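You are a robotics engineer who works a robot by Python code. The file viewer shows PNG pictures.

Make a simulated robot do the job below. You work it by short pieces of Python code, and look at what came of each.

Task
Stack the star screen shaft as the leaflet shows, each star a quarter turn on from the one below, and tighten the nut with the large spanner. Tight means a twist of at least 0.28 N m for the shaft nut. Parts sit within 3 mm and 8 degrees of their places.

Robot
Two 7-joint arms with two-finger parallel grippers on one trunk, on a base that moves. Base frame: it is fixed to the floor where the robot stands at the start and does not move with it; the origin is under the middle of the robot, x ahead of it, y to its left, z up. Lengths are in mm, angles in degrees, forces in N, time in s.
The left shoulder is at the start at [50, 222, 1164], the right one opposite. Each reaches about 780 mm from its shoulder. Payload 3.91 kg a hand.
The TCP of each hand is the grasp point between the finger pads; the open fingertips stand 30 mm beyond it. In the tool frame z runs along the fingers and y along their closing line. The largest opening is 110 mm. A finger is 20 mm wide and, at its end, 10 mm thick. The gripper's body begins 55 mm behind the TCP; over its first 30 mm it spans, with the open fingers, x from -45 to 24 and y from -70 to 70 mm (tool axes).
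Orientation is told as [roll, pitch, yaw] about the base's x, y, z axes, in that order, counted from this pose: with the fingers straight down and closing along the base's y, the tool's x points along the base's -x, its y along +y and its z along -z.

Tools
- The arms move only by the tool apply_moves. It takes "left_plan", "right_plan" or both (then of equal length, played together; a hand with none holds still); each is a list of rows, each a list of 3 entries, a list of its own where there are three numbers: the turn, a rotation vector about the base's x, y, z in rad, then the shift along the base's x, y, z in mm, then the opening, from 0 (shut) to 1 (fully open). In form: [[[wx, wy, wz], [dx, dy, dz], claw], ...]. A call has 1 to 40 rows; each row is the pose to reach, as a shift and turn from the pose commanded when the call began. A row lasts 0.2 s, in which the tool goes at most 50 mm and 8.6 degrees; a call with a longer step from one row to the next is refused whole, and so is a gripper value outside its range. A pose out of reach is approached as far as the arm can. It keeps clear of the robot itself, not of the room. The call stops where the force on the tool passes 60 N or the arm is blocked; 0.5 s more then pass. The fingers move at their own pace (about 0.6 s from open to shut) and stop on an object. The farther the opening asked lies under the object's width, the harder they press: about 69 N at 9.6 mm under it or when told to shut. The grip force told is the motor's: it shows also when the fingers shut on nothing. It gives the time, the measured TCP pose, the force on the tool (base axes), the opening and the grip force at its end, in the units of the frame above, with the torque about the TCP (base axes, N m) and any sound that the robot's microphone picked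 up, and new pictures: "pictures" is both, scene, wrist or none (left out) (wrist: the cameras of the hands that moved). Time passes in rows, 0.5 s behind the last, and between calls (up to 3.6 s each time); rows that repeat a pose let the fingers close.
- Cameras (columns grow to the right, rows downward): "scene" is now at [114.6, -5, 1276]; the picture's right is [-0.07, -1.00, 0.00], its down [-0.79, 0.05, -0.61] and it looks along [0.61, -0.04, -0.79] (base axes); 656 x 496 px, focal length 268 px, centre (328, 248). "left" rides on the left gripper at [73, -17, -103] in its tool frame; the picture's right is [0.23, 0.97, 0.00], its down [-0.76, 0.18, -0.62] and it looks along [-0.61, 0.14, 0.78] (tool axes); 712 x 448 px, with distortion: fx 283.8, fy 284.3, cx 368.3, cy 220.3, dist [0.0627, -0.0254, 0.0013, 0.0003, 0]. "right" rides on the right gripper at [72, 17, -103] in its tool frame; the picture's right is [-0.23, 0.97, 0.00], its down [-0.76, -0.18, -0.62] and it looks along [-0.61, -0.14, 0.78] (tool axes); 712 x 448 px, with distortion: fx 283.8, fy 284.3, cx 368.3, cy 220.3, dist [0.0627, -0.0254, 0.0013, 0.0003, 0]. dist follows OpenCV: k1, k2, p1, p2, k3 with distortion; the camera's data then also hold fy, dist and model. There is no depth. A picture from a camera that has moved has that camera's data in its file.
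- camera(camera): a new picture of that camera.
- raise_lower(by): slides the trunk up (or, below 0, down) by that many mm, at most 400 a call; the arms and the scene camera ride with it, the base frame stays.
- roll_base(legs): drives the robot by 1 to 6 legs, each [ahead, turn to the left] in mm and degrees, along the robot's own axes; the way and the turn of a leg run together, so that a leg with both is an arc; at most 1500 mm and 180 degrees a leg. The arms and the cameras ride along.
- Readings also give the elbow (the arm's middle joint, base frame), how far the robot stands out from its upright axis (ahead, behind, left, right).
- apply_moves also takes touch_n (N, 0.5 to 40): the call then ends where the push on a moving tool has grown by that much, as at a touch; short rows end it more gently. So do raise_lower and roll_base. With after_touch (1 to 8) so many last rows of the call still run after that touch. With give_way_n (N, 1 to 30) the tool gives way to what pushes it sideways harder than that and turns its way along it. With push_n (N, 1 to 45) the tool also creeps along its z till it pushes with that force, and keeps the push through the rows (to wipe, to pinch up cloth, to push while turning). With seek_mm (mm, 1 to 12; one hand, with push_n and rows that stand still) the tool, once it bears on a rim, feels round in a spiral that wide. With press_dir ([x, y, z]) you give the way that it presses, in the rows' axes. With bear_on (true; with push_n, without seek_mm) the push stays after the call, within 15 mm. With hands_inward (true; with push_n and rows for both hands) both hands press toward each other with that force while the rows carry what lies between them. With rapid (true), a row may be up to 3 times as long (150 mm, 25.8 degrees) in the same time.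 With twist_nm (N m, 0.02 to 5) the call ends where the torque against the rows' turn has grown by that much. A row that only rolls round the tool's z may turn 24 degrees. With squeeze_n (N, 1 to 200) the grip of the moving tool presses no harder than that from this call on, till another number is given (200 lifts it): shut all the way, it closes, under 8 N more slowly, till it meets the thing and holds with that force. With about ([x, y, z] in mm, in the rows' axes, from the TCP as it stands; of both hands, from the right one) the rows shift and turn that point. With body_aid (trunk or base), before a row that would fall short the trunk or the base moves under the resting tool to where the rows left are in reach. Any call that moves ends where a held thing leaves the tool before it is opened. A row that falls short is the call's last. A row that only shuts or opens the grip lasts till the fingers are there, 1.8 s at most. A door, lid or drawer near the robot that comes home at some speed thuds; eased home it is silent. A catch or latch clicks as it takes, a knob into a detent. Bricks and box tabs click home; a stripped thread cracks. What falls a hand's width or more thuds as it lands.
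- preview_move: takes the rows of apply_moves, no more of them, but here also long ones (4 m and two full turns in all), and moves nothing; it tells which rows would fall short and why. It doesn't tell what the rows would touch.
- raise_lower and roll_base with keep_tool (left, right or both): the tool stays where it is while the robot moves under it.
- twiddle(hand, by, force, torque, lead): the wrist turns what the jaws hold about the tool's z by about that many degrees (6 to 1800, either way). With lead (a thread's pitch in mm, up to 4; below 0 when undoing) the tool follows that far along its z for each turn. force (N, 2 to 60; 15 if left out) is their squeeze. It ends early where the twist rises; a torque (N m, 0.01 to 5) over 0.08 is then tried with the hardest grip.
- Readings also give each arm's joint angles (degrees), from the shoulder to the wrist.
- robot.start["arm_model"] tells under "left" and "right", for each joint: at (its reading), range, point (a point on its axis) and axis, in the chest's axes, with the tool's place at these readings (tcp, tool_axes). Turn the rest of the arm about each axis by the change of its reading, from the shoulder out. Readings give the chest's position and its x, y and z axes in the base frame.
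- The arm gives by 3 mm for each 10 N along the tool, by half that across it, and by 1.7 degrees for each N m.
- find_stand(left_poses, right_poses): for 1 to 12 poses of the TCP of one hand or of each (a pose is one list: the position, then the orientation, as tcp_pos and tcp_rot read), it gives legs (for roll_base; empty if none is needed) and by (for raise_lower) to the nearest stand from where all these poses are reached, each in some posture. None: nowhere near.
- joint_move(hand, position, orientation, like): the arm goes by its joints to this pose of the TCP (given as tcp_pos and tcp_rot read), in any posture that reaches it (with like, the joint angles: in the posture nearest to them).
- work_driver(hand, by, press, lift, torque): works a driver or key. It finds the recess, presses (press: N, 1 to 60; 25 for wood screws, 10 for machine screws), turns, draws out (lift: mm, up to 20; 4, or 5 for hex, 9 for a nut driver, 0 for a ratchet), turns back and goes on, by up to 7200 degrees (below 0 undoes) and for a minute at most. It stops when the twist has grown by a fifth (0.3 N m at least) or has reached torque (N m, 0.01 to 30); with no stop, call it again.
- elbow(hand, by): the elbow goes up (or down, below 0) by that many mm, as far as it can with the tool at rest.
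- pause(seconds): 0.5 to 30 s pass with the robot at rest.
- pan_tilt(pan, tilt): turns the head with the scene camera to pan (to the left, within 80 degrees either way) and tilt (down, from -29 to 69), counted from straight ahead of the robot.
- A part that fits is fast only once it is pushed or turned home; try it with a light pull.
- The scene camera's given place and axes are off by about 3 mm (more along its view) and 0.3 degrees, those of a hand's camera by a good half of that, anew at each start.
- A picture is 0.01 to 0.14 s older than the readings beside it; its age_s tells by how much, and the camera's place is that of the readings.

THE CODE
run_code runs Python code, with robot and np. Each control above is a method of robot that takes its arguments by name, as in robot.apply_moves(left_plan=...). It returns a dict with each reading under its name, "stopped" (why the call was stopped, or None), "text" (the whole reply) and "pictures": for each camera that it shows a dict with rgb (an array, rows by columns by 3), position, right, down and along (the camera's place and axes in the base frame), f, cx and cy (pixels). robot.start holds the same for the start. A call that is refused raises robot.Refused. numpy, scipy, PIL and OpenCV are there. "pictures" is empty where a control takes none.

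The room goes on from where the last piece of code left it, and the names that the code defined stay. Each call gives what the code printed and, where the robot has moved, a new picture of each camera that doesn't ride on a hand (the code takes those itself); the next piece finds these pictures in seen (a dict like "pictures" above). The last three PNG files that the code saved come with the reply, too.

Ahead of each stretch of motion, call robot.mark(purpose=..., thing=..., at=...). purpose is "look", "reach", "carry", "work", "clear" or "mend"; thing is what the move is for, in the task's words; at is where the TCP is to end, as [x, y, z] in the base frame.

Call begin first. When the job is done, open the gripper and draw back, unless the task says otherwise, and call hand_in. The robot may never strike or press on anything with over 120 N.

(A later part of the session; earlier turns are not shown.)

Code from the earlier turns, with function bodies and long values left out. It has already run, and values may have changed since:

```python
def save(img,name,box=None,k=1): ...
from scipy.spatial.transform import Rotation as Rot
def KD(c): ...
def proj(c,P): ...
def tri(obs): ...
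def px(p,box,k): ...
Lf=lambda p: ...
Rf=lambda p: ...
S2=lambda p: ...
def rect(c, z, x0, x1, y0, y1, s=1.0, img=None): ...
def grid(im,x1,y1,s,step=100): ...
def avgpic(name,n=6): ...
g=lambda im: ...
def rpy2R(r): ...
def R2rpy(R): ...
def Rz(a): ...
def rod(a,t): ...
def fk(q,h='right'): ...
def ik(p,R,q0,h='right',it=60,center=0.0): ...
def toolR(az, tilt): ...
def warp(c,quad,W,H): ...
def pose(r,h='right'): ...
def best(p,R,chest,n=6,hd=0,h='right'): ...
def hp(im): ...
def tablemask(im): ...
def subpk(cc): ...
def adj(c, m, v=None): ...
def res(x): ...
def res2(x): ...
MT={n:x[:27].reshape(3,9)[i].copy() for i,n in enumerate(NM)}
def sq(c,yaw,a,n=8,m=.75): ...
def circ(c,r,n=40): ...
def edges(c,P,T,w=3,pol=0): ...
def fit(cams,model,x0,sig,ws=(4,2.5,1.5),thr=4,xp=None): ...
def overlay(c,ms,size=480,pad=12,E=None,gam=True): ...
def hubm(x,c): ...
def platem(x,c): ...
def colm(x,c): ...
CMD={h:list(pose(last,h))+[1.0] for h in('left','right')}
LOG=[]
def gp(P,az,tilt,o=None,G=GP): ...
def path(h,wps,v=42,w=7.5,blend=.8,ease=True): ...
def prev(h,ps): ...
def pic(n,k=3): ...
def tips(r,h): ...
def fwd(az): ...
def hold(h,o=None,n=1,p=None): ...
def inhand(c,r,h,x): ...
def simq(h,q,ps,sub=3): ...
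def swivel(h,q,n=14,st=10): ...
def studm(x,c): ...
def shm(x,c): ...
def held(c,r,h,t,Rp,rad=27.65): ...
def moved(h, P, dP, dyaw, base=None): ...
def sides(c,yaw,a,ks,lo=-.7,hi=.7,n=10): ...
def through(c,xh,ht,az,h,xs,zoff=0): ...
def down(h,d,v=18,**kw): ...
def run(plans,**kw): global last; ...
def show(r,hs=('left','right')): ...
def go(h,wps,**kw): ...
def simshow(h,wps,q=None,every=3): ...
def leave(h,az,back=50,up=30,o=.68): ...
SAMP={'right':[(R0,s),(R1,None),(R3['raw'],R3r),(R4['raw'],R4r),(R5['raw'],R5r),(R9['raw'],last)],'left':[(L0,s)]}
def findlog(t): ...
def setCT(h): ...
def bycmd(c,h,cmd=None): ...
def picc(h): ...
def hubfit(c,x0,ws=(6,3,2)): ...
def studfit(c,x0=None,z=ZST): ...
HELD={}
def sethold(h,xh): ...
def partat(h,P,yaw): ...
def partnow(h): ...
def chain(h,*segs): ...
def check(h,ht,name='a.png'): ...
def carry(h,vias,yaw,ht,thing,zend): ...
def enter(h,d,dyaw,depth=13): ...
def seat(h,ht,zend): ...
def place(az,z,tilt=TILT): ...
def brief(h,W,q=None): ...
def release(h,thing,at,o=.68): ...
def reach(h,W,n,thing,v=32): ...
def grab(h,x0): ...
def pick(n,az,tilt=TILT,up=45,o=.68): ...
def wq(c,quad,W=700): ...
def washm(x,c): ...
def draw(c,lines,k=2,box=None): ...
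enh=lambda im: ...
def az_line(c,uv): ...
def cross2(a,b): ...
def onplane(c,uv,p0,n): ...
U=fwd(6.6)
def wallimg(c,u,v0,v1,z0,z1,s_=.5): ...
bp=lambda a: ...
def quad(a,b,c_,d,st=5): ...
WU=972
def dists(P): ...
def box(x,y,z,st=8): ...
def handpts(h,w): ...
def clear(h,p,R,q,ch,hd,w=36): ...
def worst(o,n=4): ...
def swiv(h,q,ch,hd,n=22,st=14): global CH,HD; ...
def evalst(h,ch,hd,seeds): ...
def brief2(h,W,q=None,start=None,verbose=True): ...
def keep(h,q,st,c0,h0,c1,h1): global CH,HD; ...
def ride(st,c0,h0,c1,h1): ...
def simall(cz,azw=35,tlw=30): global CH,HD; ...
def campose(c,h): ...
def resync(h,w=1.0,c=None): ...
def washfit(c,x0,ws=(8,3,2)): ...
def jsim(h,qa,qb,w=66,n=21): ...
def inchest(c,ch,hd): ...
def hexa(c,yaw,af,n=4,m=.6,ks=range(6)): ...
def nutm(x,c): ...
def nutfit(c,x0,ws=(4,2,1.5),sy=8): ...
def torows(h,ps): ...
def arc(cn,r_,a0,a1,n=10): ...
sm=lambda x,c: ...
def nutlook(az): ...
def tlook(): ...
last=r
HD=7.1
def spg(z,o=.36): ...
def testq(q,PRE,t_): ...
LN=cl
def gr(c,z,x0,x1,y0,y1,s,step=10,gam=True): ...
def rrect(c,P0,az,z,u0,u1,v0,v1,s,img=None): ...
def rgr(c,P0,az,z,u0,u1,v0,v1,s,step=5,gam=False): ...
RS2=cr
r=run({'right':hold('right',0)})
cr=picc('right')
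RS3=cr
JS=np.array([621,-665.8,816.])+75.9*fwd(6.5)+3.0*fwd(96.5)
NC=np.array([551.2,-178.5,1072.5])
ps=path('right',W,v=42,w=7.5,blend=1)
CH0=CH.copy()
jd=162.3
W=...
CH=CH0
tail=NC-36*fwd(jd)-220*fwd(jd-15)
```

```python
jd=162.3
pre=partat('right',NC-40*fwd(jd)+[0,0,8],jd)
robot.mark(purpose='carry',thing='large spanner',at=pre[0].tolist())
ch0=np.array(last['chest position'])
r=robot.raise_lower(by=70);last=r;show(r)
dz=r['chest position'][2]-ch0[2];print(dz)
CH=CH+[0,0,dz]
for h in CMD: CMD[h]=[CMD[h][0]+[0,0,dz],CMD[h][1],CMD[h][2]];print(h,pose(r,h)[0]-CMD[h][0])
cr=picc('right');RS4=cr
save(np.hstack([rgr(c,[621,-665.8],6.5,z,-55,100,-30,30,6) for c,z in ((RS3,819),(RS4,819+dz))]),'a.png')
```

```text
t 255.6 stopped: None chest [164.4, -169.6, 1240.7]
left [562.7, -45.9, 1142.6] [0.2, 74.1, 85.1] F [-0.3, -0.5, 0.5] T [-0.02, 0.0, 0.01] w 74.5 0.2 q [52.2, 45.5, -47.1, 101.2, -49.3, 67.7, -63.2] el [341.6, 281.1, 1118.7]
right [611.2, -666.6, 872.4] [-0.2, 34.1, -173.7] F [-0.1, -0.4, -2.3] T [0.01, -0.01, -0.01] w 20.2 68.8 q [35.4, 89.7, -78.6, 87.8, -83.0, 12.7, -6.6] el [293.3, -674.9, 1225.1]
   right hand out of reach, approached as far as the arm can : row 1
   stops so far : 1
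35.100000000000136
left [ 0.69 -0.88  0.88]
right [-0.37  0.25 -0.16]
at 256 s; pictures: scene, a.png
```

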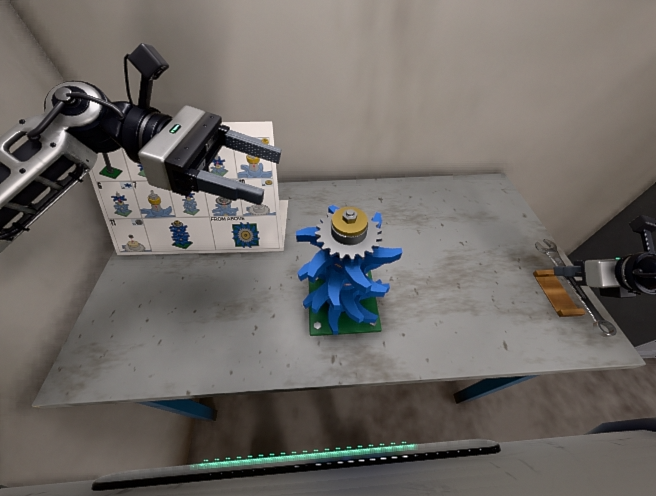

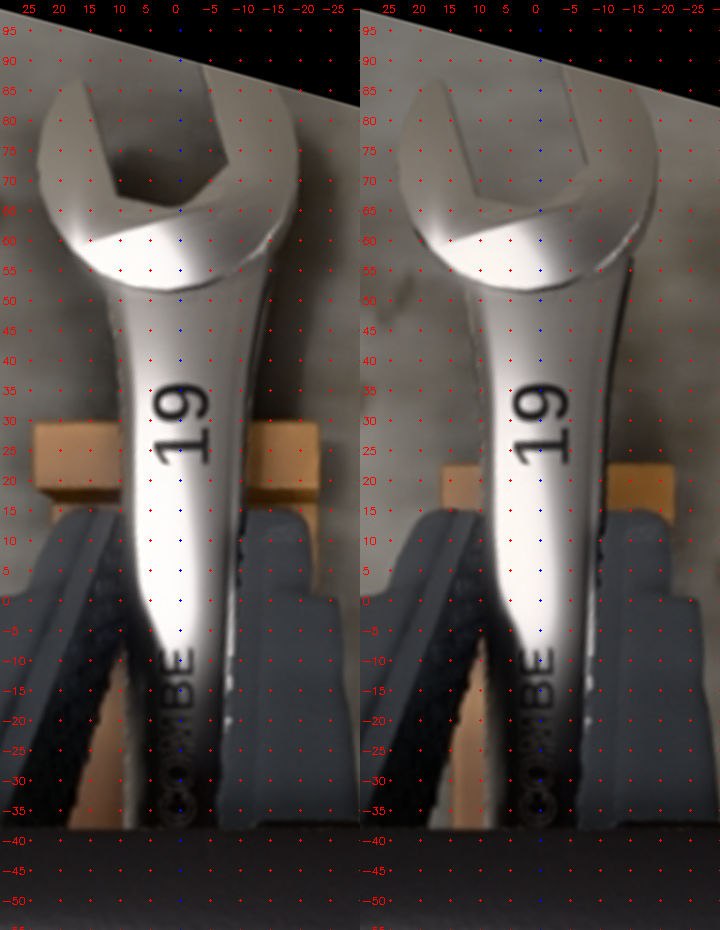

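```python
print(r['text'][:1500])
W=[[CMD['right'][0]+[0,0,30],CMD['right'][1],0],partat('right',[670,-420,1060],80),partat('right',NC-62*fwd(jd-28)+[0,0,22],jd-22),pre]
ps=path('right',W,v=42,w=7.5,blend=1.2)
o=simq('right',last['right_joint angles'],ps);t_,Rp=HELD['right']
for (p,R,op),a in zip(ps,o):
    J=p+R@t_;M=R@Rp;S=np.array([J+M@v for v in ([17,10,-4],[17,-10,-4],[0,22,-4],[0,-22,-4],[-100,27,-4],[-208,56,-6])])
    print(np.round(J),np.round(a[0]),round(a[1],1),round(a[2]),worst(clear('right',p,R,a[0],CH,HD,22),2),worst({k:v.min() for k,v in dists(S).items()},1))
print(prev('right',ps))
```

```text
time: 255.6
left_tcp_pos: [562.7, -45.9, 1142.6]
left_tcp_rot: [0.2, 74.1, 85.1]
left_force: [-0.3, -0.5, 0.5]
left_torque: [-0.02, 0.0, 0.01]
left_gripper_width: 74.5
left_grasp_force: 0.2
left_joint angles: [52.2, 45.5, -47.1, 101.2, -49.3, 67.7, -63.2]
left_elbow: [341.6, 281.1, 1118.7]
right_tcp_pos: [611.2, -666.6, 872.4]
right_tcp_rot: [-0.2, 34.1, -173.7]
right_force: [-0.1, -0.4, -2.3]
right_torque: [0.01, -0.01, -0.01]
right_gripper_width: 20.2
right_grasp_force: 68.8
right_joint angles: [35.4, 89.7, -78.6, 87.8, -83.0, 12.7, -6.6]
right_elbow: [293.3, -674.9, 1225.1]
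right hand out of reach, approached as far as the arm can: row 1
trunk travel left (down, up): [-482.0, 0.0]
robot x, y, heading: [165.2, -166.1, 6.9]
stands out: [502.0, 293.0, 499.0, 606.0]
chest position: [164.4, -169.6, 1240.7]
chest axes: [[0.992, 0.1261, -0.0002], [-0.1261, 0.992, 0.0002], [0.0002, -0.0002, 1.0]]
head pan, tilt: [-3.8, 52.4]
stops so far: 1
[ 696. -653.  871.] [ 37.  92. -77.  91. -85.  15.  -4.] 0.0 53 [('hand-table', 123), ('arm-table', 210)] [('table', 65)]
[ 697. -628.  897.] [ 39.  95. -75.  94. -79.  20. -14.] 0.0 50 [('hand-table', 149), ('arm-table', 236)] [('table', 91)]
[ 697. -599.  921.] [ 41.  96. -73.  97. -74.  25. -23.] 0.0 47 [('hand-table', 173), ('arm-table', 260)] [('table', 115)]
[ 695. -568.  943.] [ 44.  97. -71.  99. -71.  30. -30.] 0.0 45 [('hand-table', 195), ('arm-table', 282)] [('table', 137)]
[ 692. -537.  965.] [ 46.  97. -69. 100. -68.  37. -36.] 0.0 44 [('hand-table', 217), ('hand-stack', 282)] [('table', 159)]
[ 689. -508.  988.] [ 48.  96. -66. 101. -67.  44. -40.] 0.0 43 [('hand-table', 240), ('hand-stack', 270)] [('table', 182)]
[ 684. -480. 1010.] [ 51.  94. -62. 101. -67.  51. -44.] 0.0 43 [('fing-stack', 256), ('hand-stack', 261)] [('table', 204)]
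[ 678. -452. 1032.] [ 53.  91. -59. 101. -66.  59. -47.] 0.0 43 [('fing-stack', 236), ('hand-stack', 254)] [('stack', 195)]
[ 671. -425. 1050.] [ 56.  87. -57. 100. -67.  66. -49.] 0.0 44 [('fing-stack', 217), ('hand-stack', 248)] [('stack', 169)]
[ 663. -398. 1062.] [ 58.  83. -55.  99. -67.  72. -52.] 0.0 43 [('fing-stack', 198), ('hand-stack', 240)] [('stack', 144)]
[ 654. -370. 1067.] [ 60.  78. -54.  98. -68.  77. -54.] 0.0 38 [('fing-stack', 177), ('hand-stack', 228)] [('stack', 119)]
[ 644. -344. 1072.] [ 62.  73. -54.  97. -68.  81. -57.] 0.0 34 [('fing-stack', 157), ('hand-stack', 217)] [('stack', 97)]
[ 634. -319. 1076.] [ 64.  68. -54.  95. -69.  85. -60.] 0.0 30 [('fing-stack', 139), ('hand-stack', 206)] [('stack', 79)]
[ 625. -295. 1080.] [ 66.  62. -55.  93. -69.  90. -63.] 0.0 25 [('fing-stack', 122), ('hand-stack', 197)] [('stack', 68)]
[ 615. -273. 1084.] [ 69.  57. -55.  91. -70.  93. -66.] 0.0 22 [('fing-stack', 108), ('hand-stack', 187)] [('stack', 58)]
[ 607. -252. 1088.] [ 71.  51. -57.  88. -70.  97. -69.] 0.0 18 [('fing-stack', 97), ('hand-stack', 179)] [('stack', 48)]
[ 599. -233. 1091.] [ 73.  45. -58.  84. -70. 100. -73.] 0.0 15 [('fing-stack', 89), ('hand-stack', 171)] [('stack', 34)]
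[ 594. -218. 1091.] [ 75.  40. -59.  79. -71. 104. -78.] 0.0 11 [('fing-stack', 80), ('hand-stack', 162)] [('stack', 23)]
[ 591. -206. 1087.] [ 76.  34. -61.  73. -72. 107. -85.] 0.0 8 [('fing-stack', 72), ('hand-stack', 152)] [('stack', 17)]
[ 589. -195. 1083.] [ 78.  28. -63.  67. -74. 110. -92.] 0.0 5 [('fing-stack', 65), ('hand-stack', 144)] [('stack', 12)]
[ 589. -191. 1080.] [ 79.  25. -64.  63. -74. 111. -96.] 0.0 4 [('fing-stack', 61), ('hand-stack', 141)] [('stack', 10)]
every row is in reach
at 256 s; pictures: scene
```

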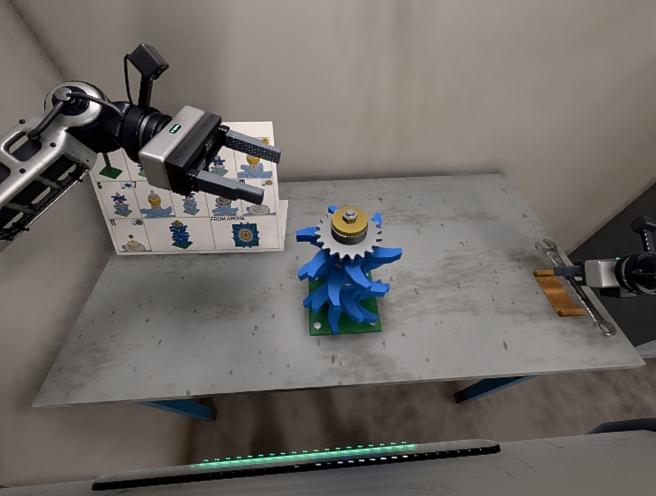

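```python
LN=picc('left');SN=pic('scene')
r=run({'right':ps})
cr=picc('right');cl=picc('left');cs=pic('scene')
save(g(cr['rgb']),'r.png');save(g(cl['rgb']),'l.png',(200,40,440,200),4);save(g(cs['rgb']),'s.png',(300,150,420,260),7)
```

```text
right rows 21 err [ 0.33 -0.11  0.84] [ 0.19 -0.01 -0.21]
t 260.3 stopped: None chest [164.1, -168.7, 1242.5]
right [663.1, -234.4, 1102.8] [0.2, 34.1, -32.9] F [-0.1, 0.4, -1.7] T [0.02, 0.02, 0.01] w 19.8 69.1 q [82.7, 27.0, -71.9, 63.2, -68.2, 107.1, -97.4] el [524.1, -464.5, 1213.1]
   stops so far : 1
at 260 s; pictures: scene, r.png, l.png, s.png
```

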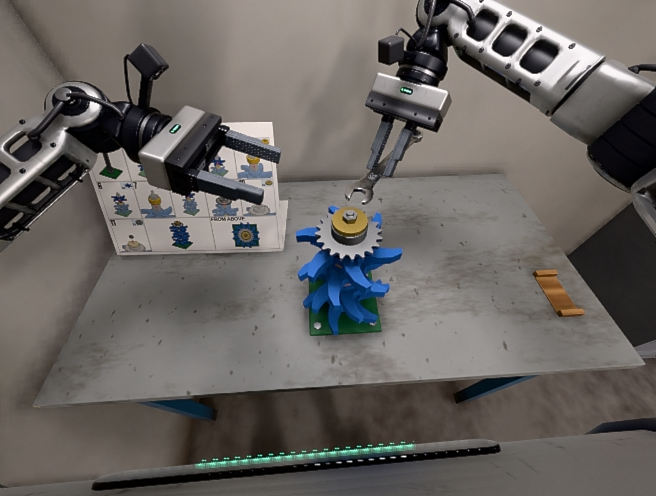

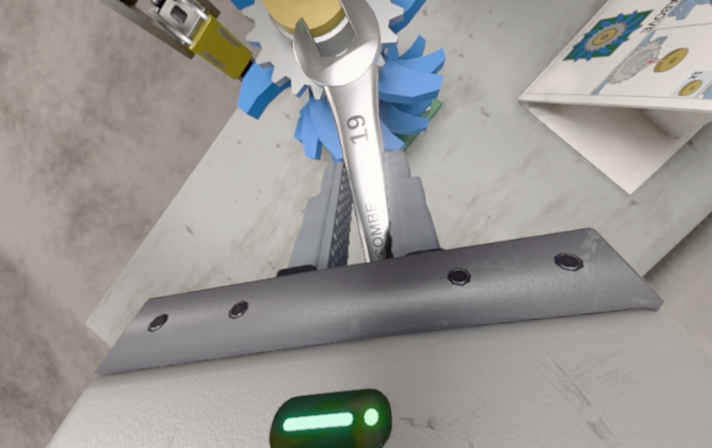

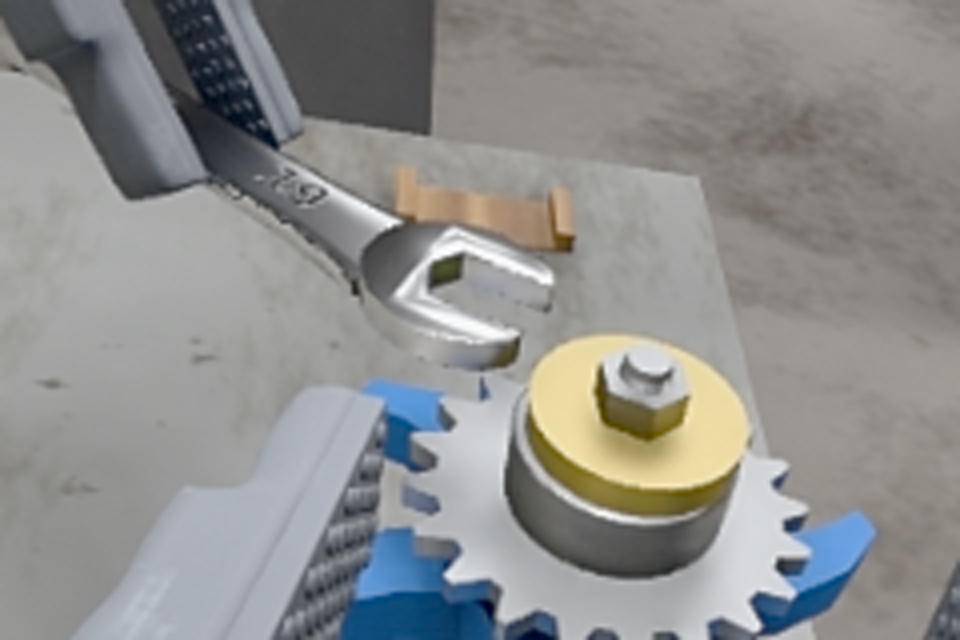

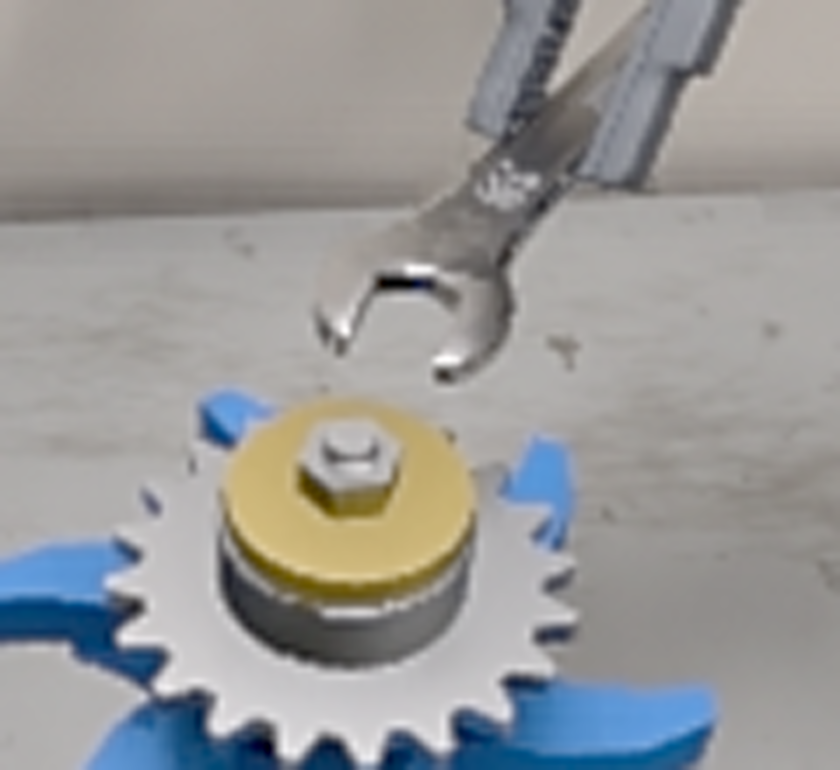

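```python
def topm(x,c):
    C=np.array(x[:3]);return [hexa(C+[0,0,x[5]],x[3],18.9),circ(C,x[4],48)]
XS={}
for n,c in (('l',cl),('s',cs)):
    x,inf=fit([c],topm,[551.2,-178,1067,-47.6,26,10.2],[3,3,3,5,.3,.5],ws=(4,2,1.5),thr=2);print(n,x,inf['n'],inf['med']);XS[n]=x
save(np.hstack([overlay(cl,topm(XS['l'],cl)),overlay(cs,topm(XS['s'],cs))]),'o.png')
J=partnow('right');print(J)
save(np.hstack([rgr(c,J,J[3],J[2]+4,-30,70,-30,30,8,gam=True) for c in (cr,cl,cs)]),'a.png')
save(np.hstack([rgr(c,J,J[3],1067,-30,70,-30,30,8,gam=True) for c in (cr,cl,cs)]),'b.png')
```

```text
l [ 549.96 -179.47 1065.12  -47.86   25.94    9.21] 66 0.11
s [ 550.11 -178.18 1069.27  -47.83   26.13   10.41] 72 0.12
[ 589.31 -190.66 1080.5   162.3 ]
at 260 s; pictures: o.png, a.png, b.png
```

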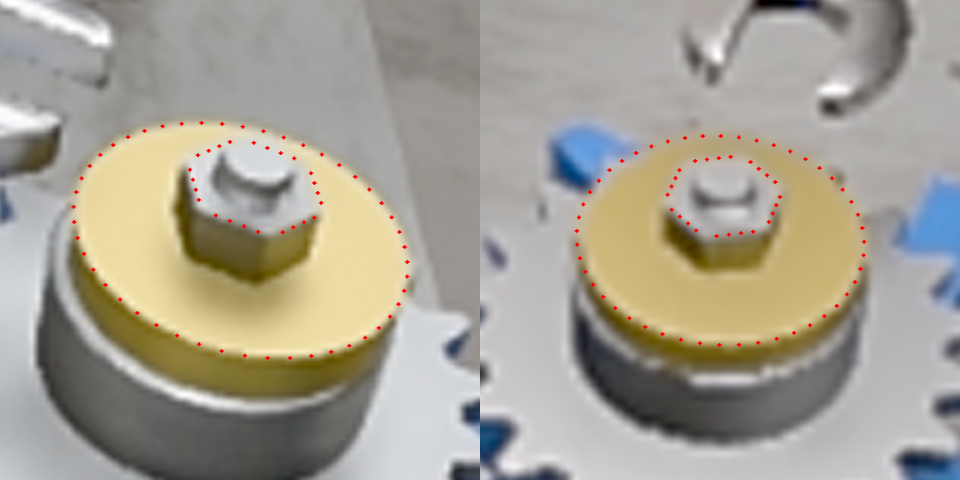

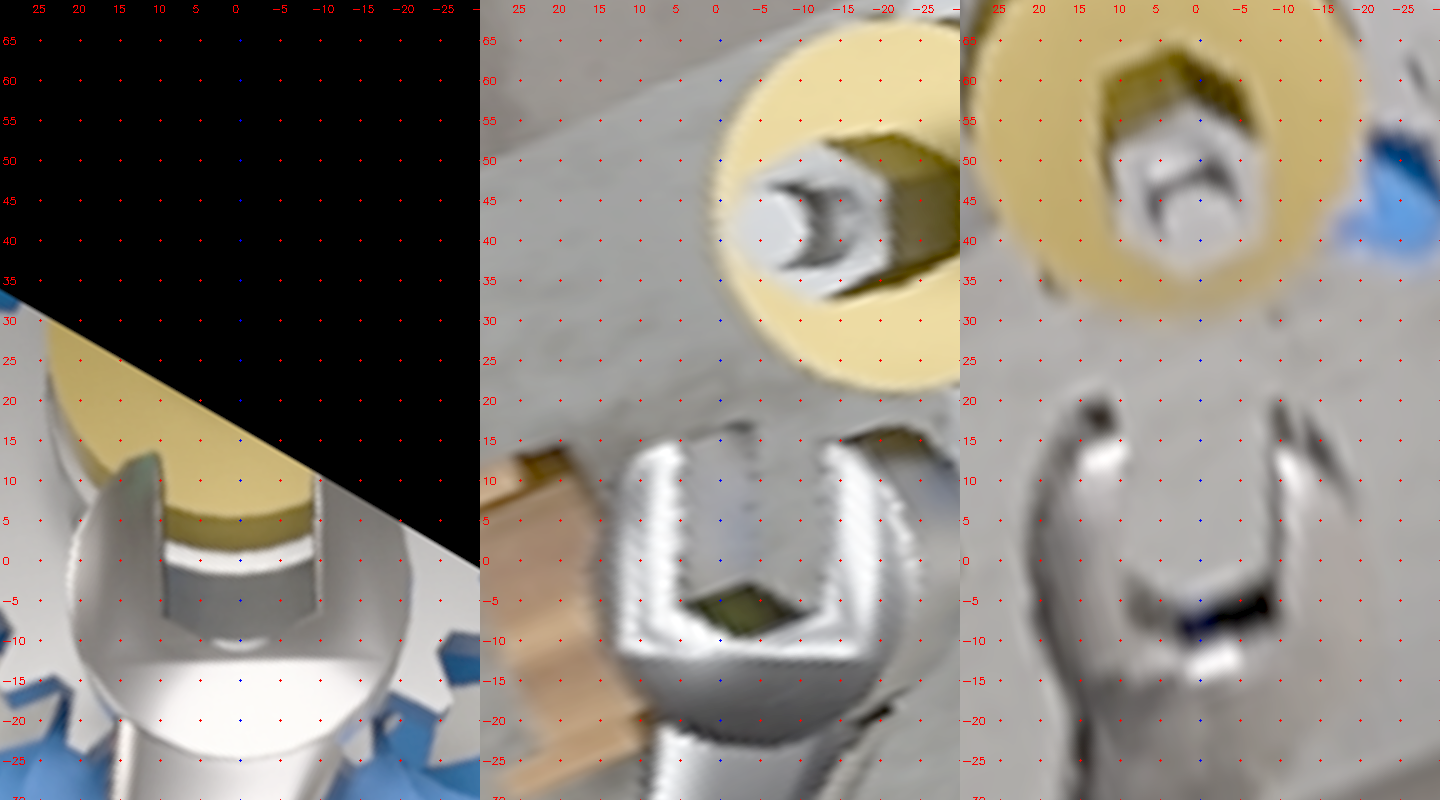

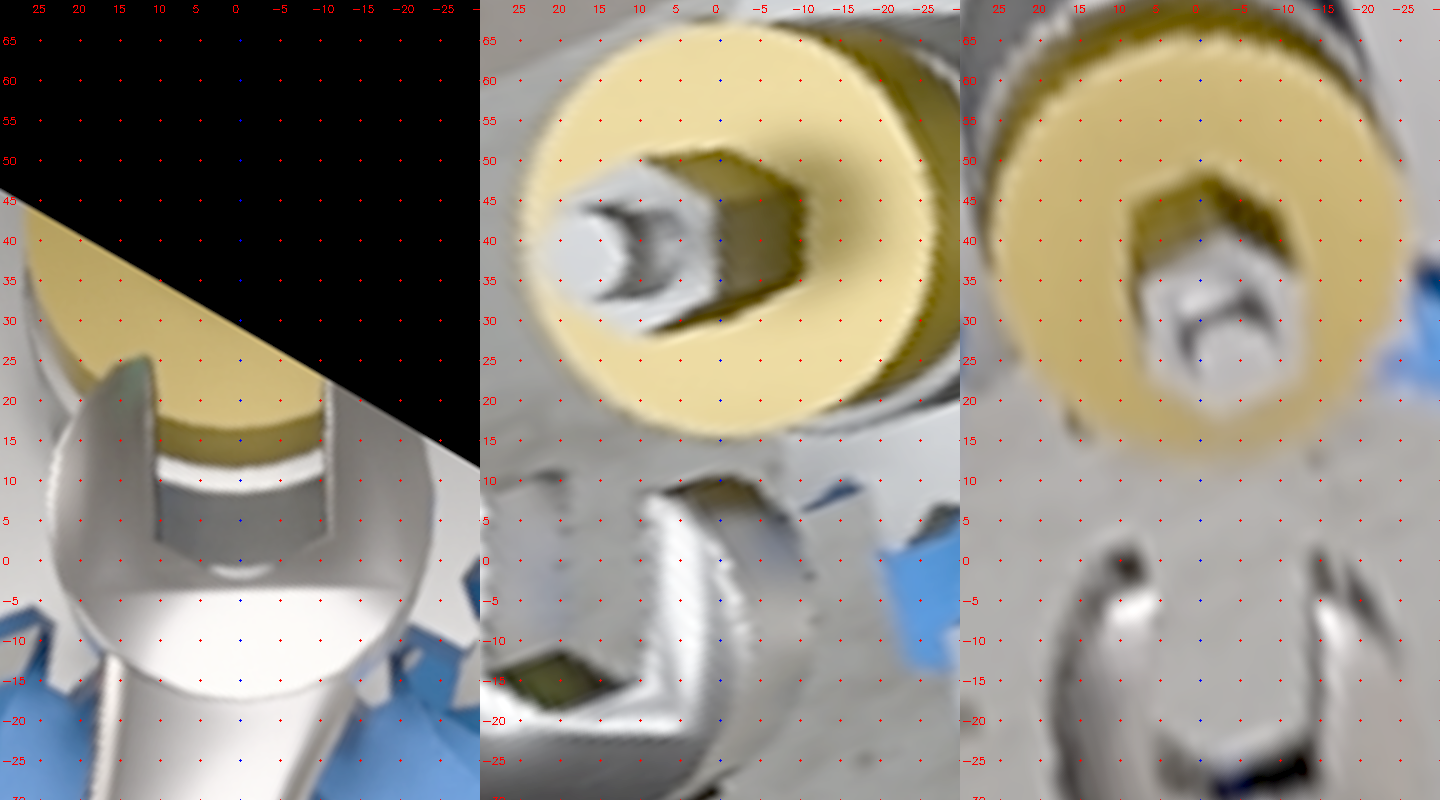

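```python
J=partnow('right');P=J[:3];u=fwd(162.3);v=fwd(252.3)
w1=moved('right',P,13*u+.6*v+[0,0,-6.0],-.4);w2=moved('right',P,41.4*u+.6*v+[0,0,-6.0],-.4)
NUTC=P+42.2*u+.6*v+[0,0,-6.0]
ps=path('right',[w1,w2],v=5,blend=.8);t=prev('right',ps);assert 'every row' in t,t
robot.mark(purpose='carry',thing='large spanner onto the shaft nut',at=w2[0].tolist())
r=run({'right':ps},touch_n=6)
cr=picc('right');cl=picc('left');cs=pic('scene');J=partnow('right');print(J,NUTC)
save(g(cl['rgb']),'l.png',(240,60,440,200),5)
save(np.hstack([rgr(c,J,J[3],1077,-35,30,-30,30,8,gam=True) for c in (cr,cl,cs)]),'a.png')
```

```text
right rows 10 err [1.36 0.29 1.04] [ 0.08 -0.17 -0.01]
t 262.6 stopped: None chest [164.6, -168.8, 1242.4]
right [624.2, -222.5, 1097.0] [0.2, 33.9, -33.1] F [3.4, -1.8, -1.8] T [-0.02, -0.02, -0.04] w 19.8 68.7 q [79.9, 31.3, -71.0, 77.2, -66.9, 102.6, -88.9] el [517.4, -488.8, 1203.6]
   stops so far : 1
[ 549.68 -178.65 1074.5   161.9 ] [ 548.92 -178.4  1074.5 ]
at 263 s; pictures: scene, l.png, a.png
```

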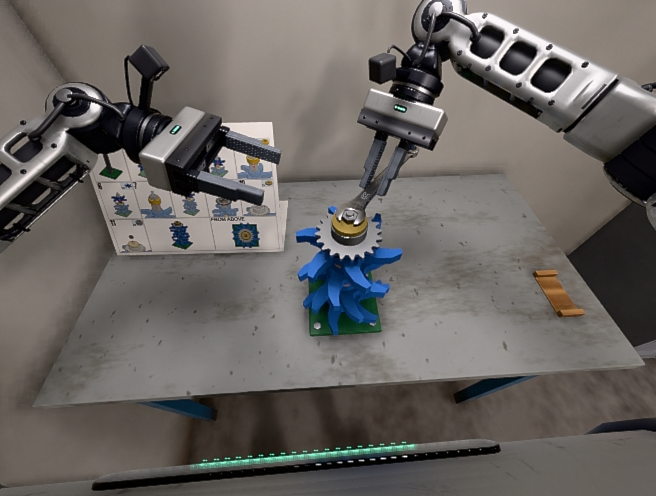

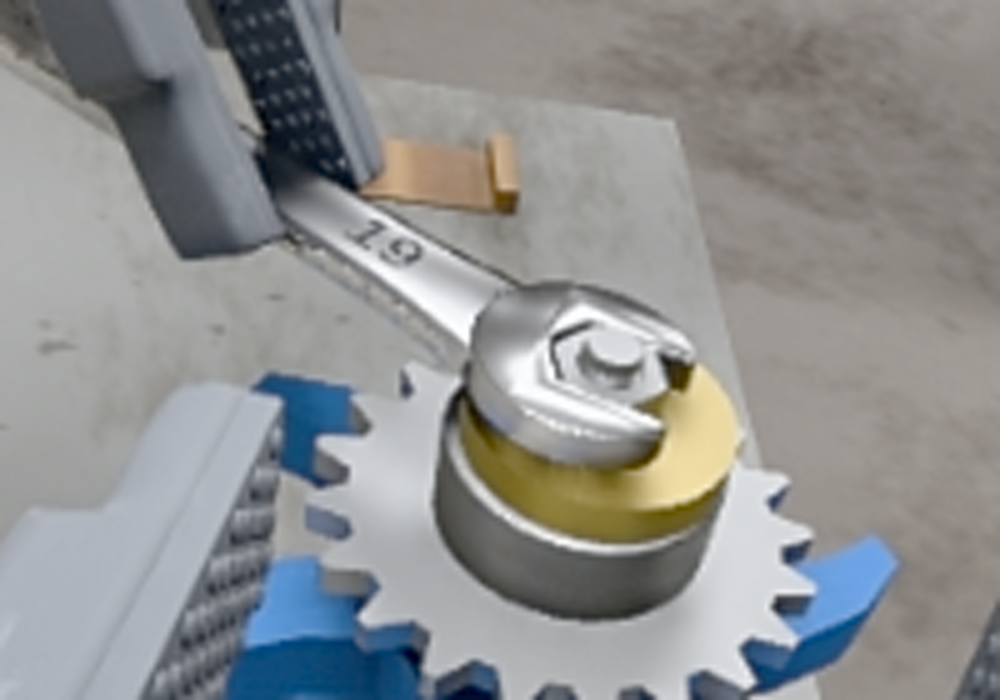

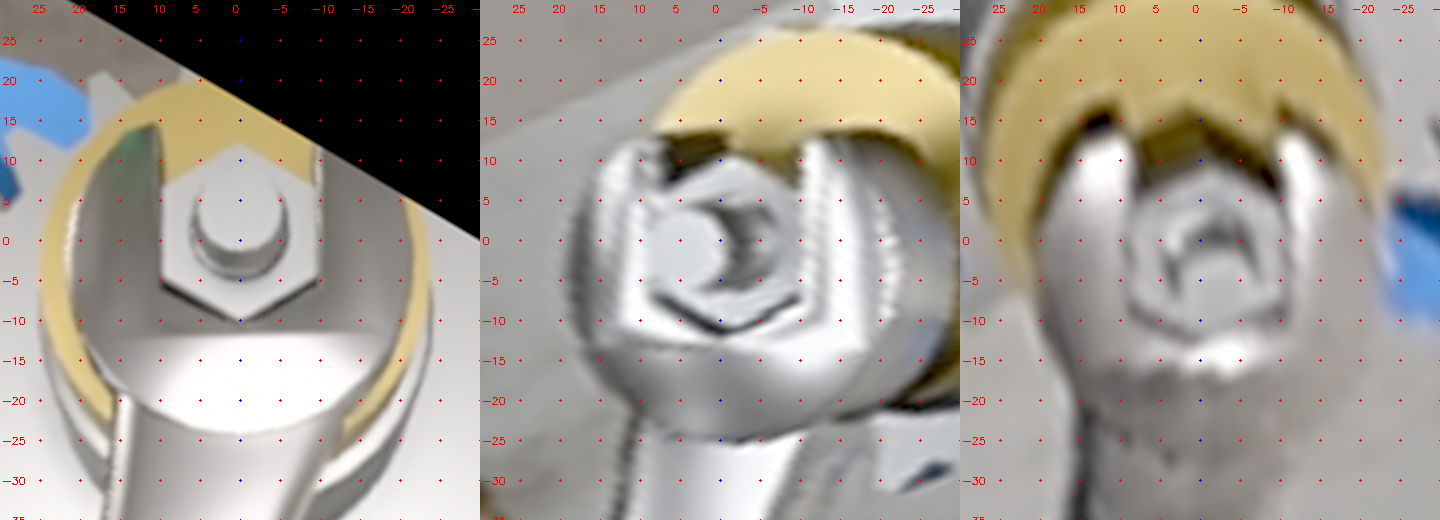

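```python
print([k for k in robot.camera(camera='right')])
J=partnow('right');NUTC=J[:3]+.3*fwd(J[3]);JD0=J[3];ON=(cr,cl,cs)
def nuttq(r):
    p=CMD['right'][0];F=np.array(r.get('right_mean force',r['right_force']));T=np.array(r['right_torque']);a=partnow('right')[3]
    tq=(T+np.cross((p-NUTC)/1000,F))[2]
    print('jaw dir',round(a,1),'twist on nut',round(tq,3),'T_tcp',T[2],'F along/side/up',round(F@fwd(a),1),round(F@fwd(a+90),1),F[2]);return tq
nuttq(last)
def stroke(deg,step,tw,back=0):
    global last
    n=int(round(deg/step));st=CMD['right'];u=fwd(partnow('right')[3])
    rows=[[[0,0,-float(np.radians(deg*(i+1)/n))],(-back*u*(i+1)/n).tolist(),0] for i in range(n)]
    end=moved('right',NUTC,-back*u,-deg)
    robot.mark(purpose='work',thing='shaft nut with the large spanner',at=end[0].tolist())
    r=robot.apply_moves(right_plan=rows,about=(NUTC-st[0]).tolist(),twist_nm=tw);last=r
    pm,Rm=pose(r,'right');a=-np.degrees(Rot.from_matrix(Rm@st[1].T).as_rotvec()[2]);print('turned',a)
    CMD['right']=moved('right',NUTC,-back*u*a/deg,-a) if r['stopped'] else end
    print('err',pm-CMD['right'][0]);show(r,['right']);nuttq(r);return r
def look():
    global cr,cl,cs
    cr=picc('right');cl=picc('left');cs=pic('scene');J=partnow('right')
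    save(np.hstack([rgr(c,J,J[3],1077,-35,30,-30,30,8,gam=True) for c in (cr,cl,cs)]),'a.png')
r=stroke(6,.75,.15,.3);look()
```

```text
['stopped', 'text', 'taken', 'pictures']
jaw dir 161.9 twist on nut -0.022 T_tcp -0.04 F along/side/up -3.8 0.7 -1.8
turned 6.044079644991889
err [ 1.   -0.28  0.64]
t 264.5 stopped: None chest [164.4, -168.7, 1242.5]
right [619.1, -230.6, 1096.6] [-0.1, 34.0, -39.3] F [3.3, -0.3, -1.2] T [0.0, -0.02, -0.04] w 19.8 69.0 q [78.9, 35.2, -70.2, 82.1, -66.6, 99.3, -82.7] el [508.3, -503.4, 1199.7]
   stops so far : 1
jaw dir 155.9 twist on nut 0.11 T_tcp -0.04 F along/side/up -3.1 -1.1 -1.2
at 265 s; pictures: scene, a.png
```

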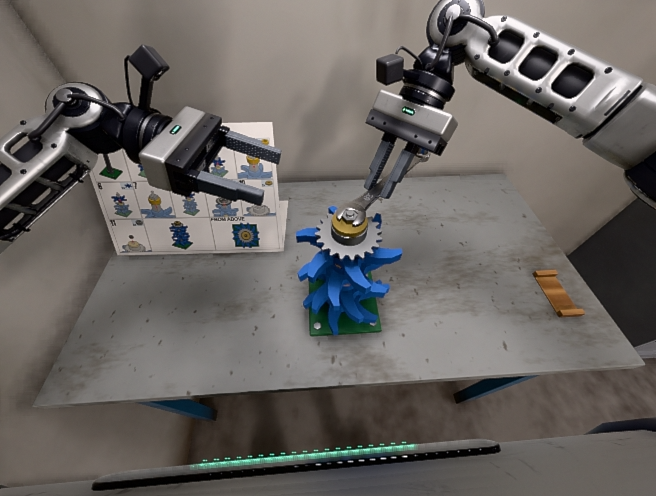

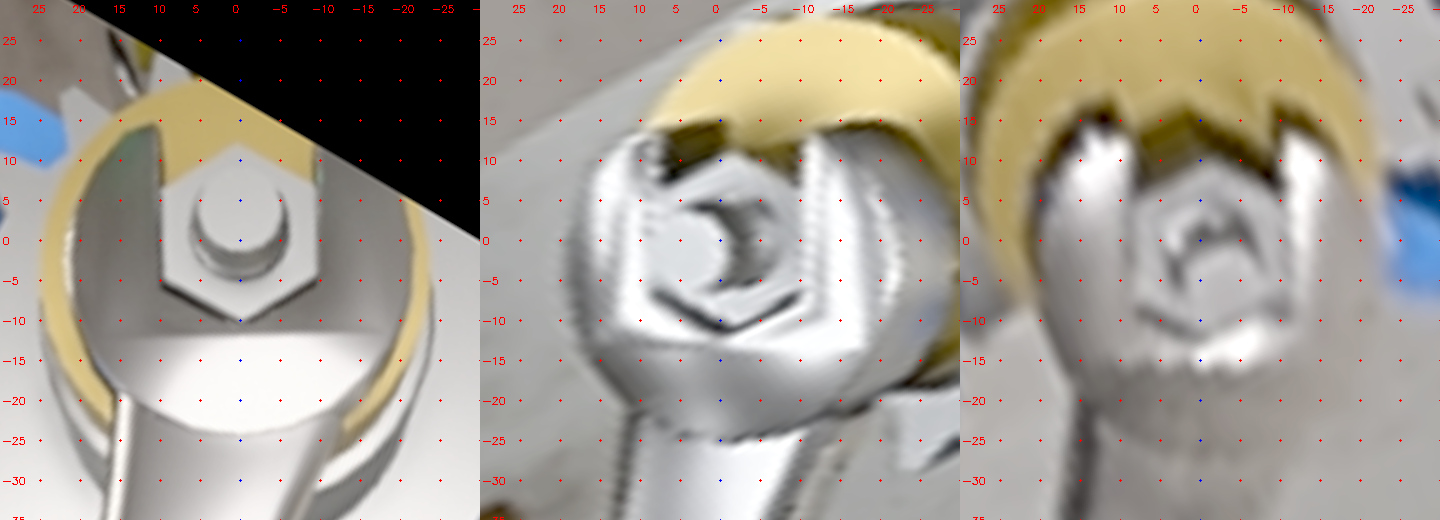

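```python
r=stroke(20,1.25,.16,.3);look()
```

```text
turned 20.231512536661572
err [1.57 0.51 0.24]
t 268.0 stopped: None chest [164.2, -168.7, 1242.5]
right [598.1, -250.3, 1096.2] [-0.3, 34.3, -59.6] F [2.5, -0.9, -0.6] T [-0.01, 0.02, -0.06] w 19.8 69.3 q [75.4, 47.7, -68.0, 98.4, -67.4, 87.0, -62.8] el [475.2, -560.8, 1196.3]
   stops so far : 1
jaw dir 135.9 twist on nut 0.078 T_tcp -0.06 F along/side/up -2.4 -1.1 -0.6
at 268 s; pictures: scene, a.png
```

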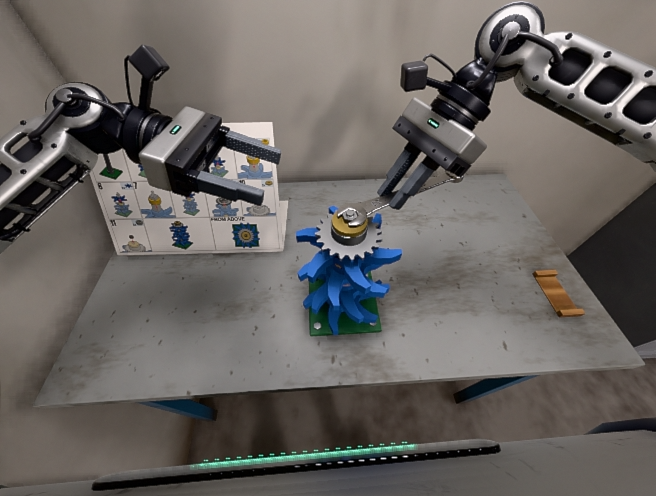

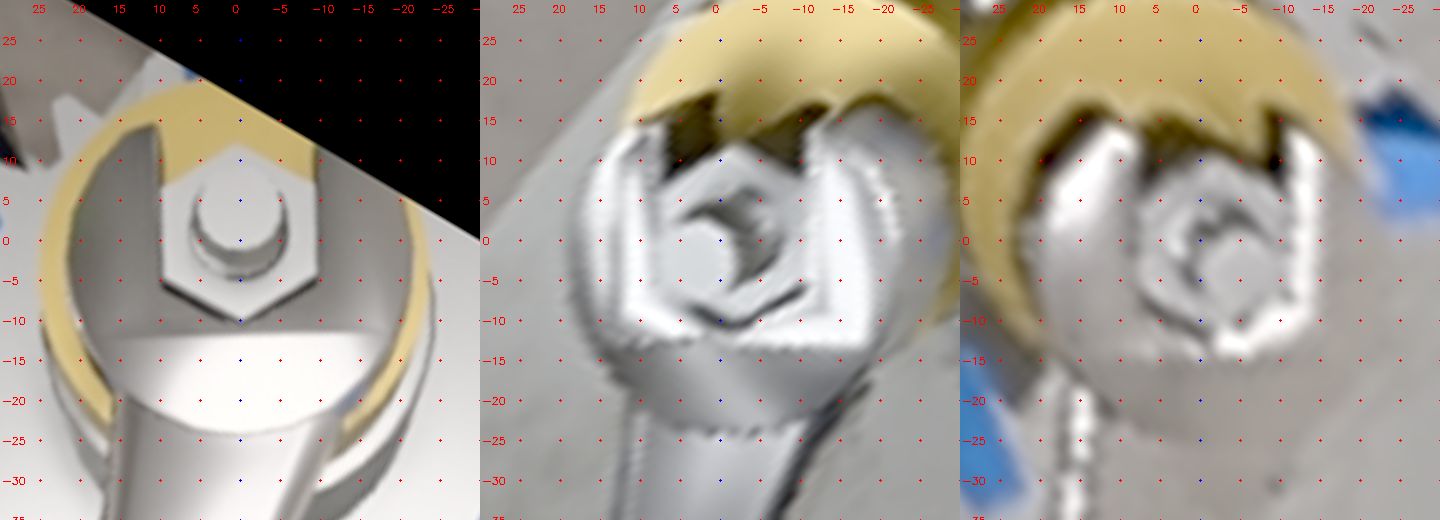

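```python
def stroke(deg,step,tw,back=0,still=0,**kw):
    global last
    n=int(round(deg/step));st=CMD['right'];u=fwd(partnow('right')[3])
    rows=[[[0,0,-float(np.radians(deg*(i+1)/n))],(-back*u*(i+1)/n).tolist(),0] for i in range(n)]
    rows+=[rows[-1]]*still
    end=moved('right',NUTC,-back*u,-deg)
    t=prev('right',[moved('right',NUTC,0*u,-deg*(i+1)/n) for i in range(n)]);assert 'every row' in t,t
    robot.mark(purpose='work',thing='shaft nut with the large spanner',at=end[0].tolist())
    if tw: kw['twist_nm']=tw
    r=robot.apply_moves(right_plan=rows,about=(NUTC-st[0]).tolist(),**kw);last=r
    pm,Rm=pose(r,'right');a=-np.degrees(Rot.from_matrix(Rm@st[1].T).as_rotvec()[2]);print('turned',a)
    CMD['right']=moved('right',NUTC,-back*u*a/deg,-a) if r['stopped'] else end
    print('err',pm-CMD['right'][0]);show(r,['right']);nuttq(r);return r
r=stroke(48,1.4,.16,still=3,touch_n=3.5);look()
```

```text
turned 37.43238957068543
err [2.   0.08 1.24]
t 274.2 stopped: stopped in row 28 (right hand): the force on the tool changed by as much as was asked; the commanded pose now lies on the row's line, as far along as the tool got chest [164.3, -168.7, 1240.4]
right [544.9, -264.5, 1097.2] [-0.3, 33.9, -96.8] F [-0.9, -1.2, -2.3] T [-0.05, 0.04, 0.07] w 19.8 69.5 q [74.9, 65.6, -69.8, 128.1, -81.8, 66.2, -16.0] el [410.6, -626.8, 1208.6]
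   stops so far : 1
jaw dir 98.5 twist on nut 0.0 T_tcp 0.07 F along/side/up -1.1 1.1 -2.3
at 274 s; pictures: scene, a.png
```

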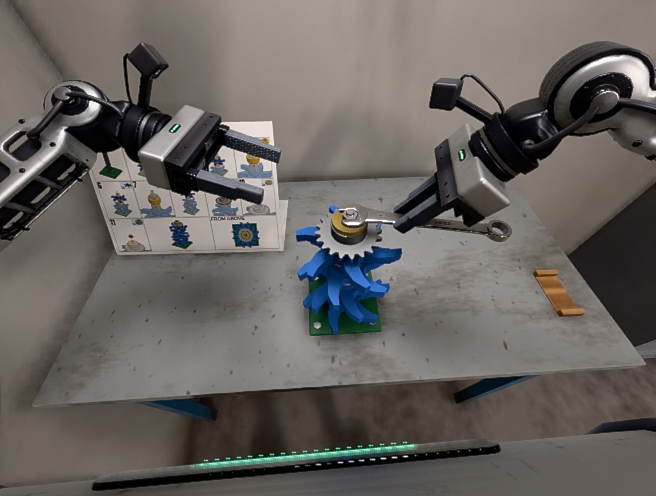

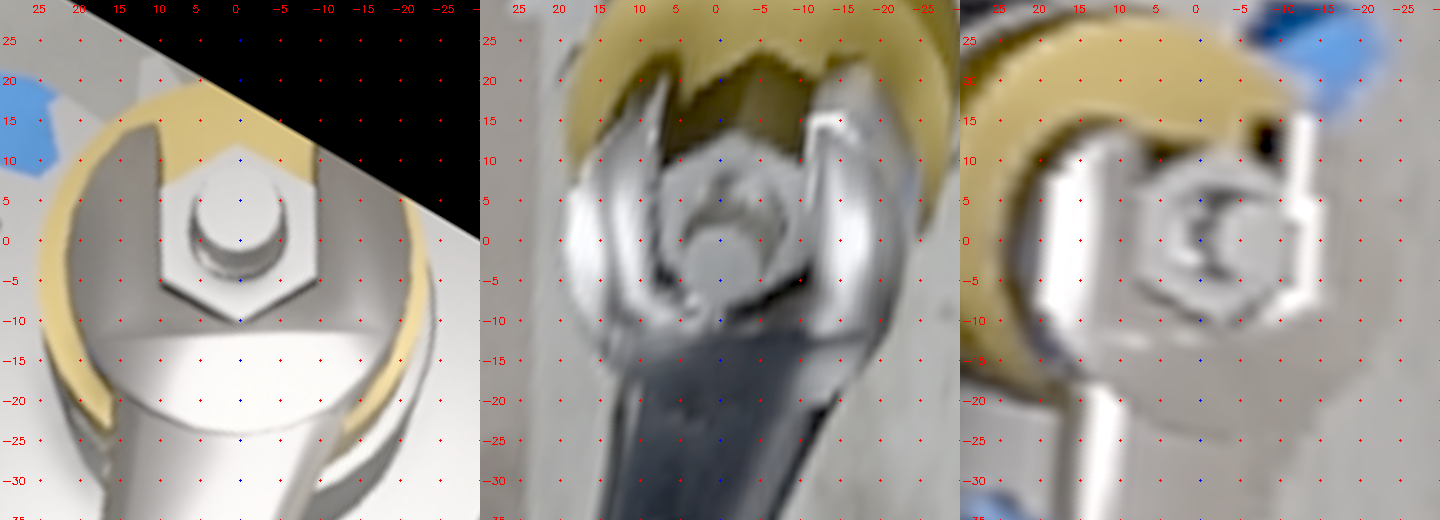

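```python
r=stroke(3,.35,.22,still=3);look()
```

```text
turned 3.755623504406981
err [0.69 0.32 0.64]
t 278.3 stopped: None chest [164.4, -168.8, 1240.4]
right [539.1, -263.8, 1096.6] [-0.2, 34.1, -100.5] F [-0.4, -2.2, -2.2] T [-0.1, 0.07, 0.14] w 19.8 68.9 q [74.7, 66.7, -69.9, 131.0, -84.8, 64.8, -10.0] el [405.7, -628.9, 1209.4]
   left_mean force : [-0.35, 0.31, 0.0]
   right_mean force : [-0.94, -2.38, -1.85]
   stops so far : 1
jaw dir 95.5 twist on nut 0.086 T_tcp 0.14 F along/side/up -2.3 1.2 -1.85
at 278 s; pictures: scene, a.png
```

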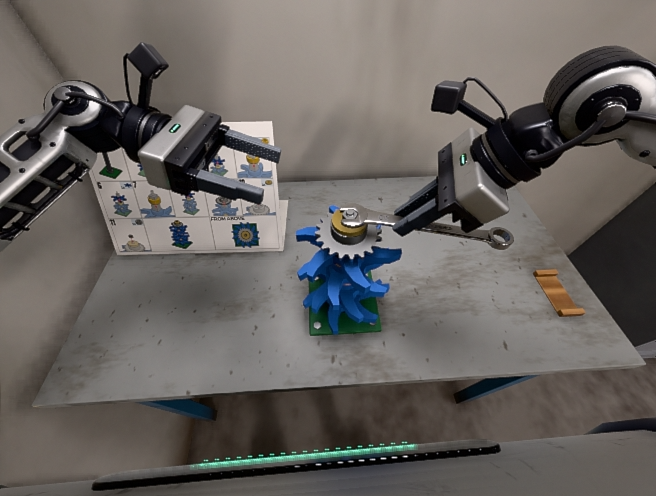

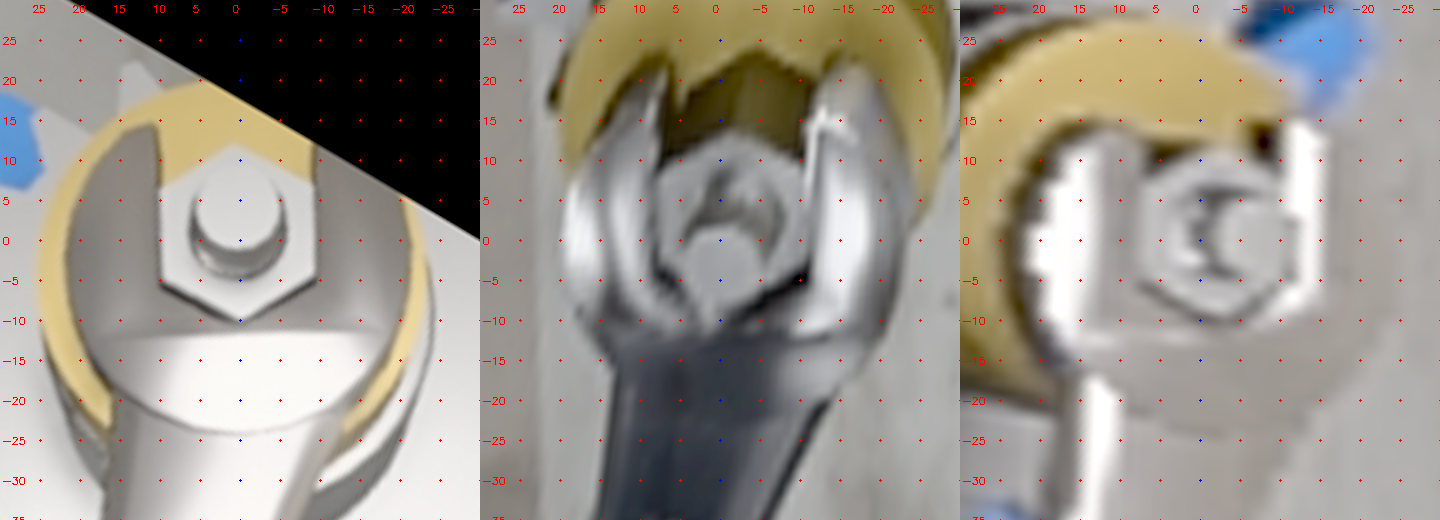

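```python
print(len(SAMP['left']))
VV=[]
for raw,rr in SAMP['left'][-14:]:
    c=adj(raw,MT['left']);VV.append(c);print(len(VV)-1,rr['time'],np.round(c['position']))
print([ (r_['time'],k,r_[k]) for h,_,r_ in LOG for k in r_ if 'sound' in k or 'hear' in k or 'micro' in k])
```

```text
34
0 165.3 [ 829. -131. 1114.]
1 176.9 [ 584.  -81. 1271.]
2 179.1 [ 529. -103. 1222.]
3 181.0 [ 530. -103. 1212.]
4 182.1 [ 530. -104. 1210.]
5 246.2 [ 581. -243. 1202.]
6 249.3 [ 586.   33. 1203.]
7 255.6 [ 585.   32. 1237.]
8 260.3 [ 585.   33. 1238.]
9 262.6 [ 586.   33. 1238.]
10 264.5 [ 586.   33. 1239.]
11 268.0 [ 585.   33. 1239.]
12 274.2 [ 585.   32. 1239.]
13 278.3 [ 585.   32. 1239.]
[]
at 278 s; pictures: none, as the robot has not moved
```

```python
def vis(c,C,yaw):
    d=np.array(c['position'])-C;return [k for k in range(6) if fwd(yaw+60*k)@d/np.hypot(d[0],d[1])>.35]
def fullm(x,c):
    C=np.array(x[:3]);N=C+[x[7],x[8],0];d=np.array(c['position'])-C;a=np.degrees(np.arctan2(d[1],d[0]))
    return [hexa(N+[0,0,x[5]],x[3],x[10],n=5),circ(C,x[4],60),hexa(N+[0,0,x[6]],x[3],x[10],n=5,ks=vis(c,C,x[3])),arc(N+[0,0,x[9]],5.6,a-70,a+70,8)+(-1,)]
ims=[]
for c in (VV[6],VV[7],VV[8],SN):
    x,inf=fit([c],topm,[551.2,-178,1067,-47.6,26,10.2],[3,3,3,5,.3,.5],ws=(4,2,1.5),thr=2)
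    x,inf=fit([c],fullm,[*x[:5],10,0,0,0,15.7,19],[3,3,3,5,.05,2,2,.01,.01,2,.5],ws=(2,1.5,1.2),thr=2);print(x,inf['n'],inf['med'])
    ims.append(overlay(c,fullm(x,c),size=600,pad=3))
save(np.vstack([np.hstack(ims[:2]),np.hstack(ims[2:])]),'o.png')
```

```text
Traceback (most recent call last):
  File "code126", line 9, in <module>
    x,inf=fit([c],fullm,[*x[:5],10,0,0,0,15.7,19],[3,3,3,5,.05,2,2,.01,.01,2,.5],ws=(2,1.5,1.2),thr=2);print(x,inf['n'],inf['med'])
          ~~~^^^^^^^^^^^^^^^^^^^^^^^^^^^^^^^^^^^^^^^^^^^^^^^^^^^^^^^^^^^^^^^^^^^^^^^^^^^^^^^^^^^^^^^^^
  File "code16", line 43, in fit
    so=least_squares(rs,x,diff_step=None);x=so.x
  File "code16", line 40, in rs
    o.append((((proj(c,m[0])-q)*n).sum(1)*np.minimum(1,gm/15))[gm>thr]/.3)
                ~~~~~~~~~~~~^~
ValueError: operands could not be broadcast together with shapes (10,2) (15,2)
at 278 s; pictures: none, as the robot has not moved
```

```python
def vis(c,C,yaw):
    d=np.array(c['position'])-[551,-178,1067];return [k for k in range(6) if fwd(-47.7+60*k)@d/np.hypot(d[0],d[1])>.3]
ims=[]
for c in (VV[6],VV[7],VV[8],SN):
    x,inf=fit([c],topm,[551.2,-178,1067,-47.6,26,10.2],[3,3,3,5,.3,.5],ws=(4,2,1.5),thr=2)
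    x,inf=fit([c],fullm,[*x[:4],26,10,0,0,0,15.7,19],[3,3,3,5,.05,2,2,.01,.01,2,.5],ws=(2,1.5,1.2),thr=2);print(x,inf['n'],inf['med'])
    ims.append(overlay(c,fullm(x,c),size=600,pad=3))
save(np.vstack([np.hstack(ims[:2]),np.hstack(ims[2:])]),'o.png')
```

```text
[ 549.82 -178.53 1066.4   -50.15   25.99    9.91    0.22    0.     -0.     14.34   20.27] 104 0.11
[ 549.88 -179.59 1065.27  -48.91   26.      9.26   -0.19    0.     -0.     14.56   19.13] 105 0.17
[ 549.67 -178.98 1064.74  -48.47   26.      9.14   -0.39    0.     -0.     14.52   18.92] 107 0.15
[ 549.47 -178.07 1069.11  -48.37   26.     10.39    1.33    0.      0.     16.42   19.13] 107 0.14
at 278 s; pictures: o.png
```

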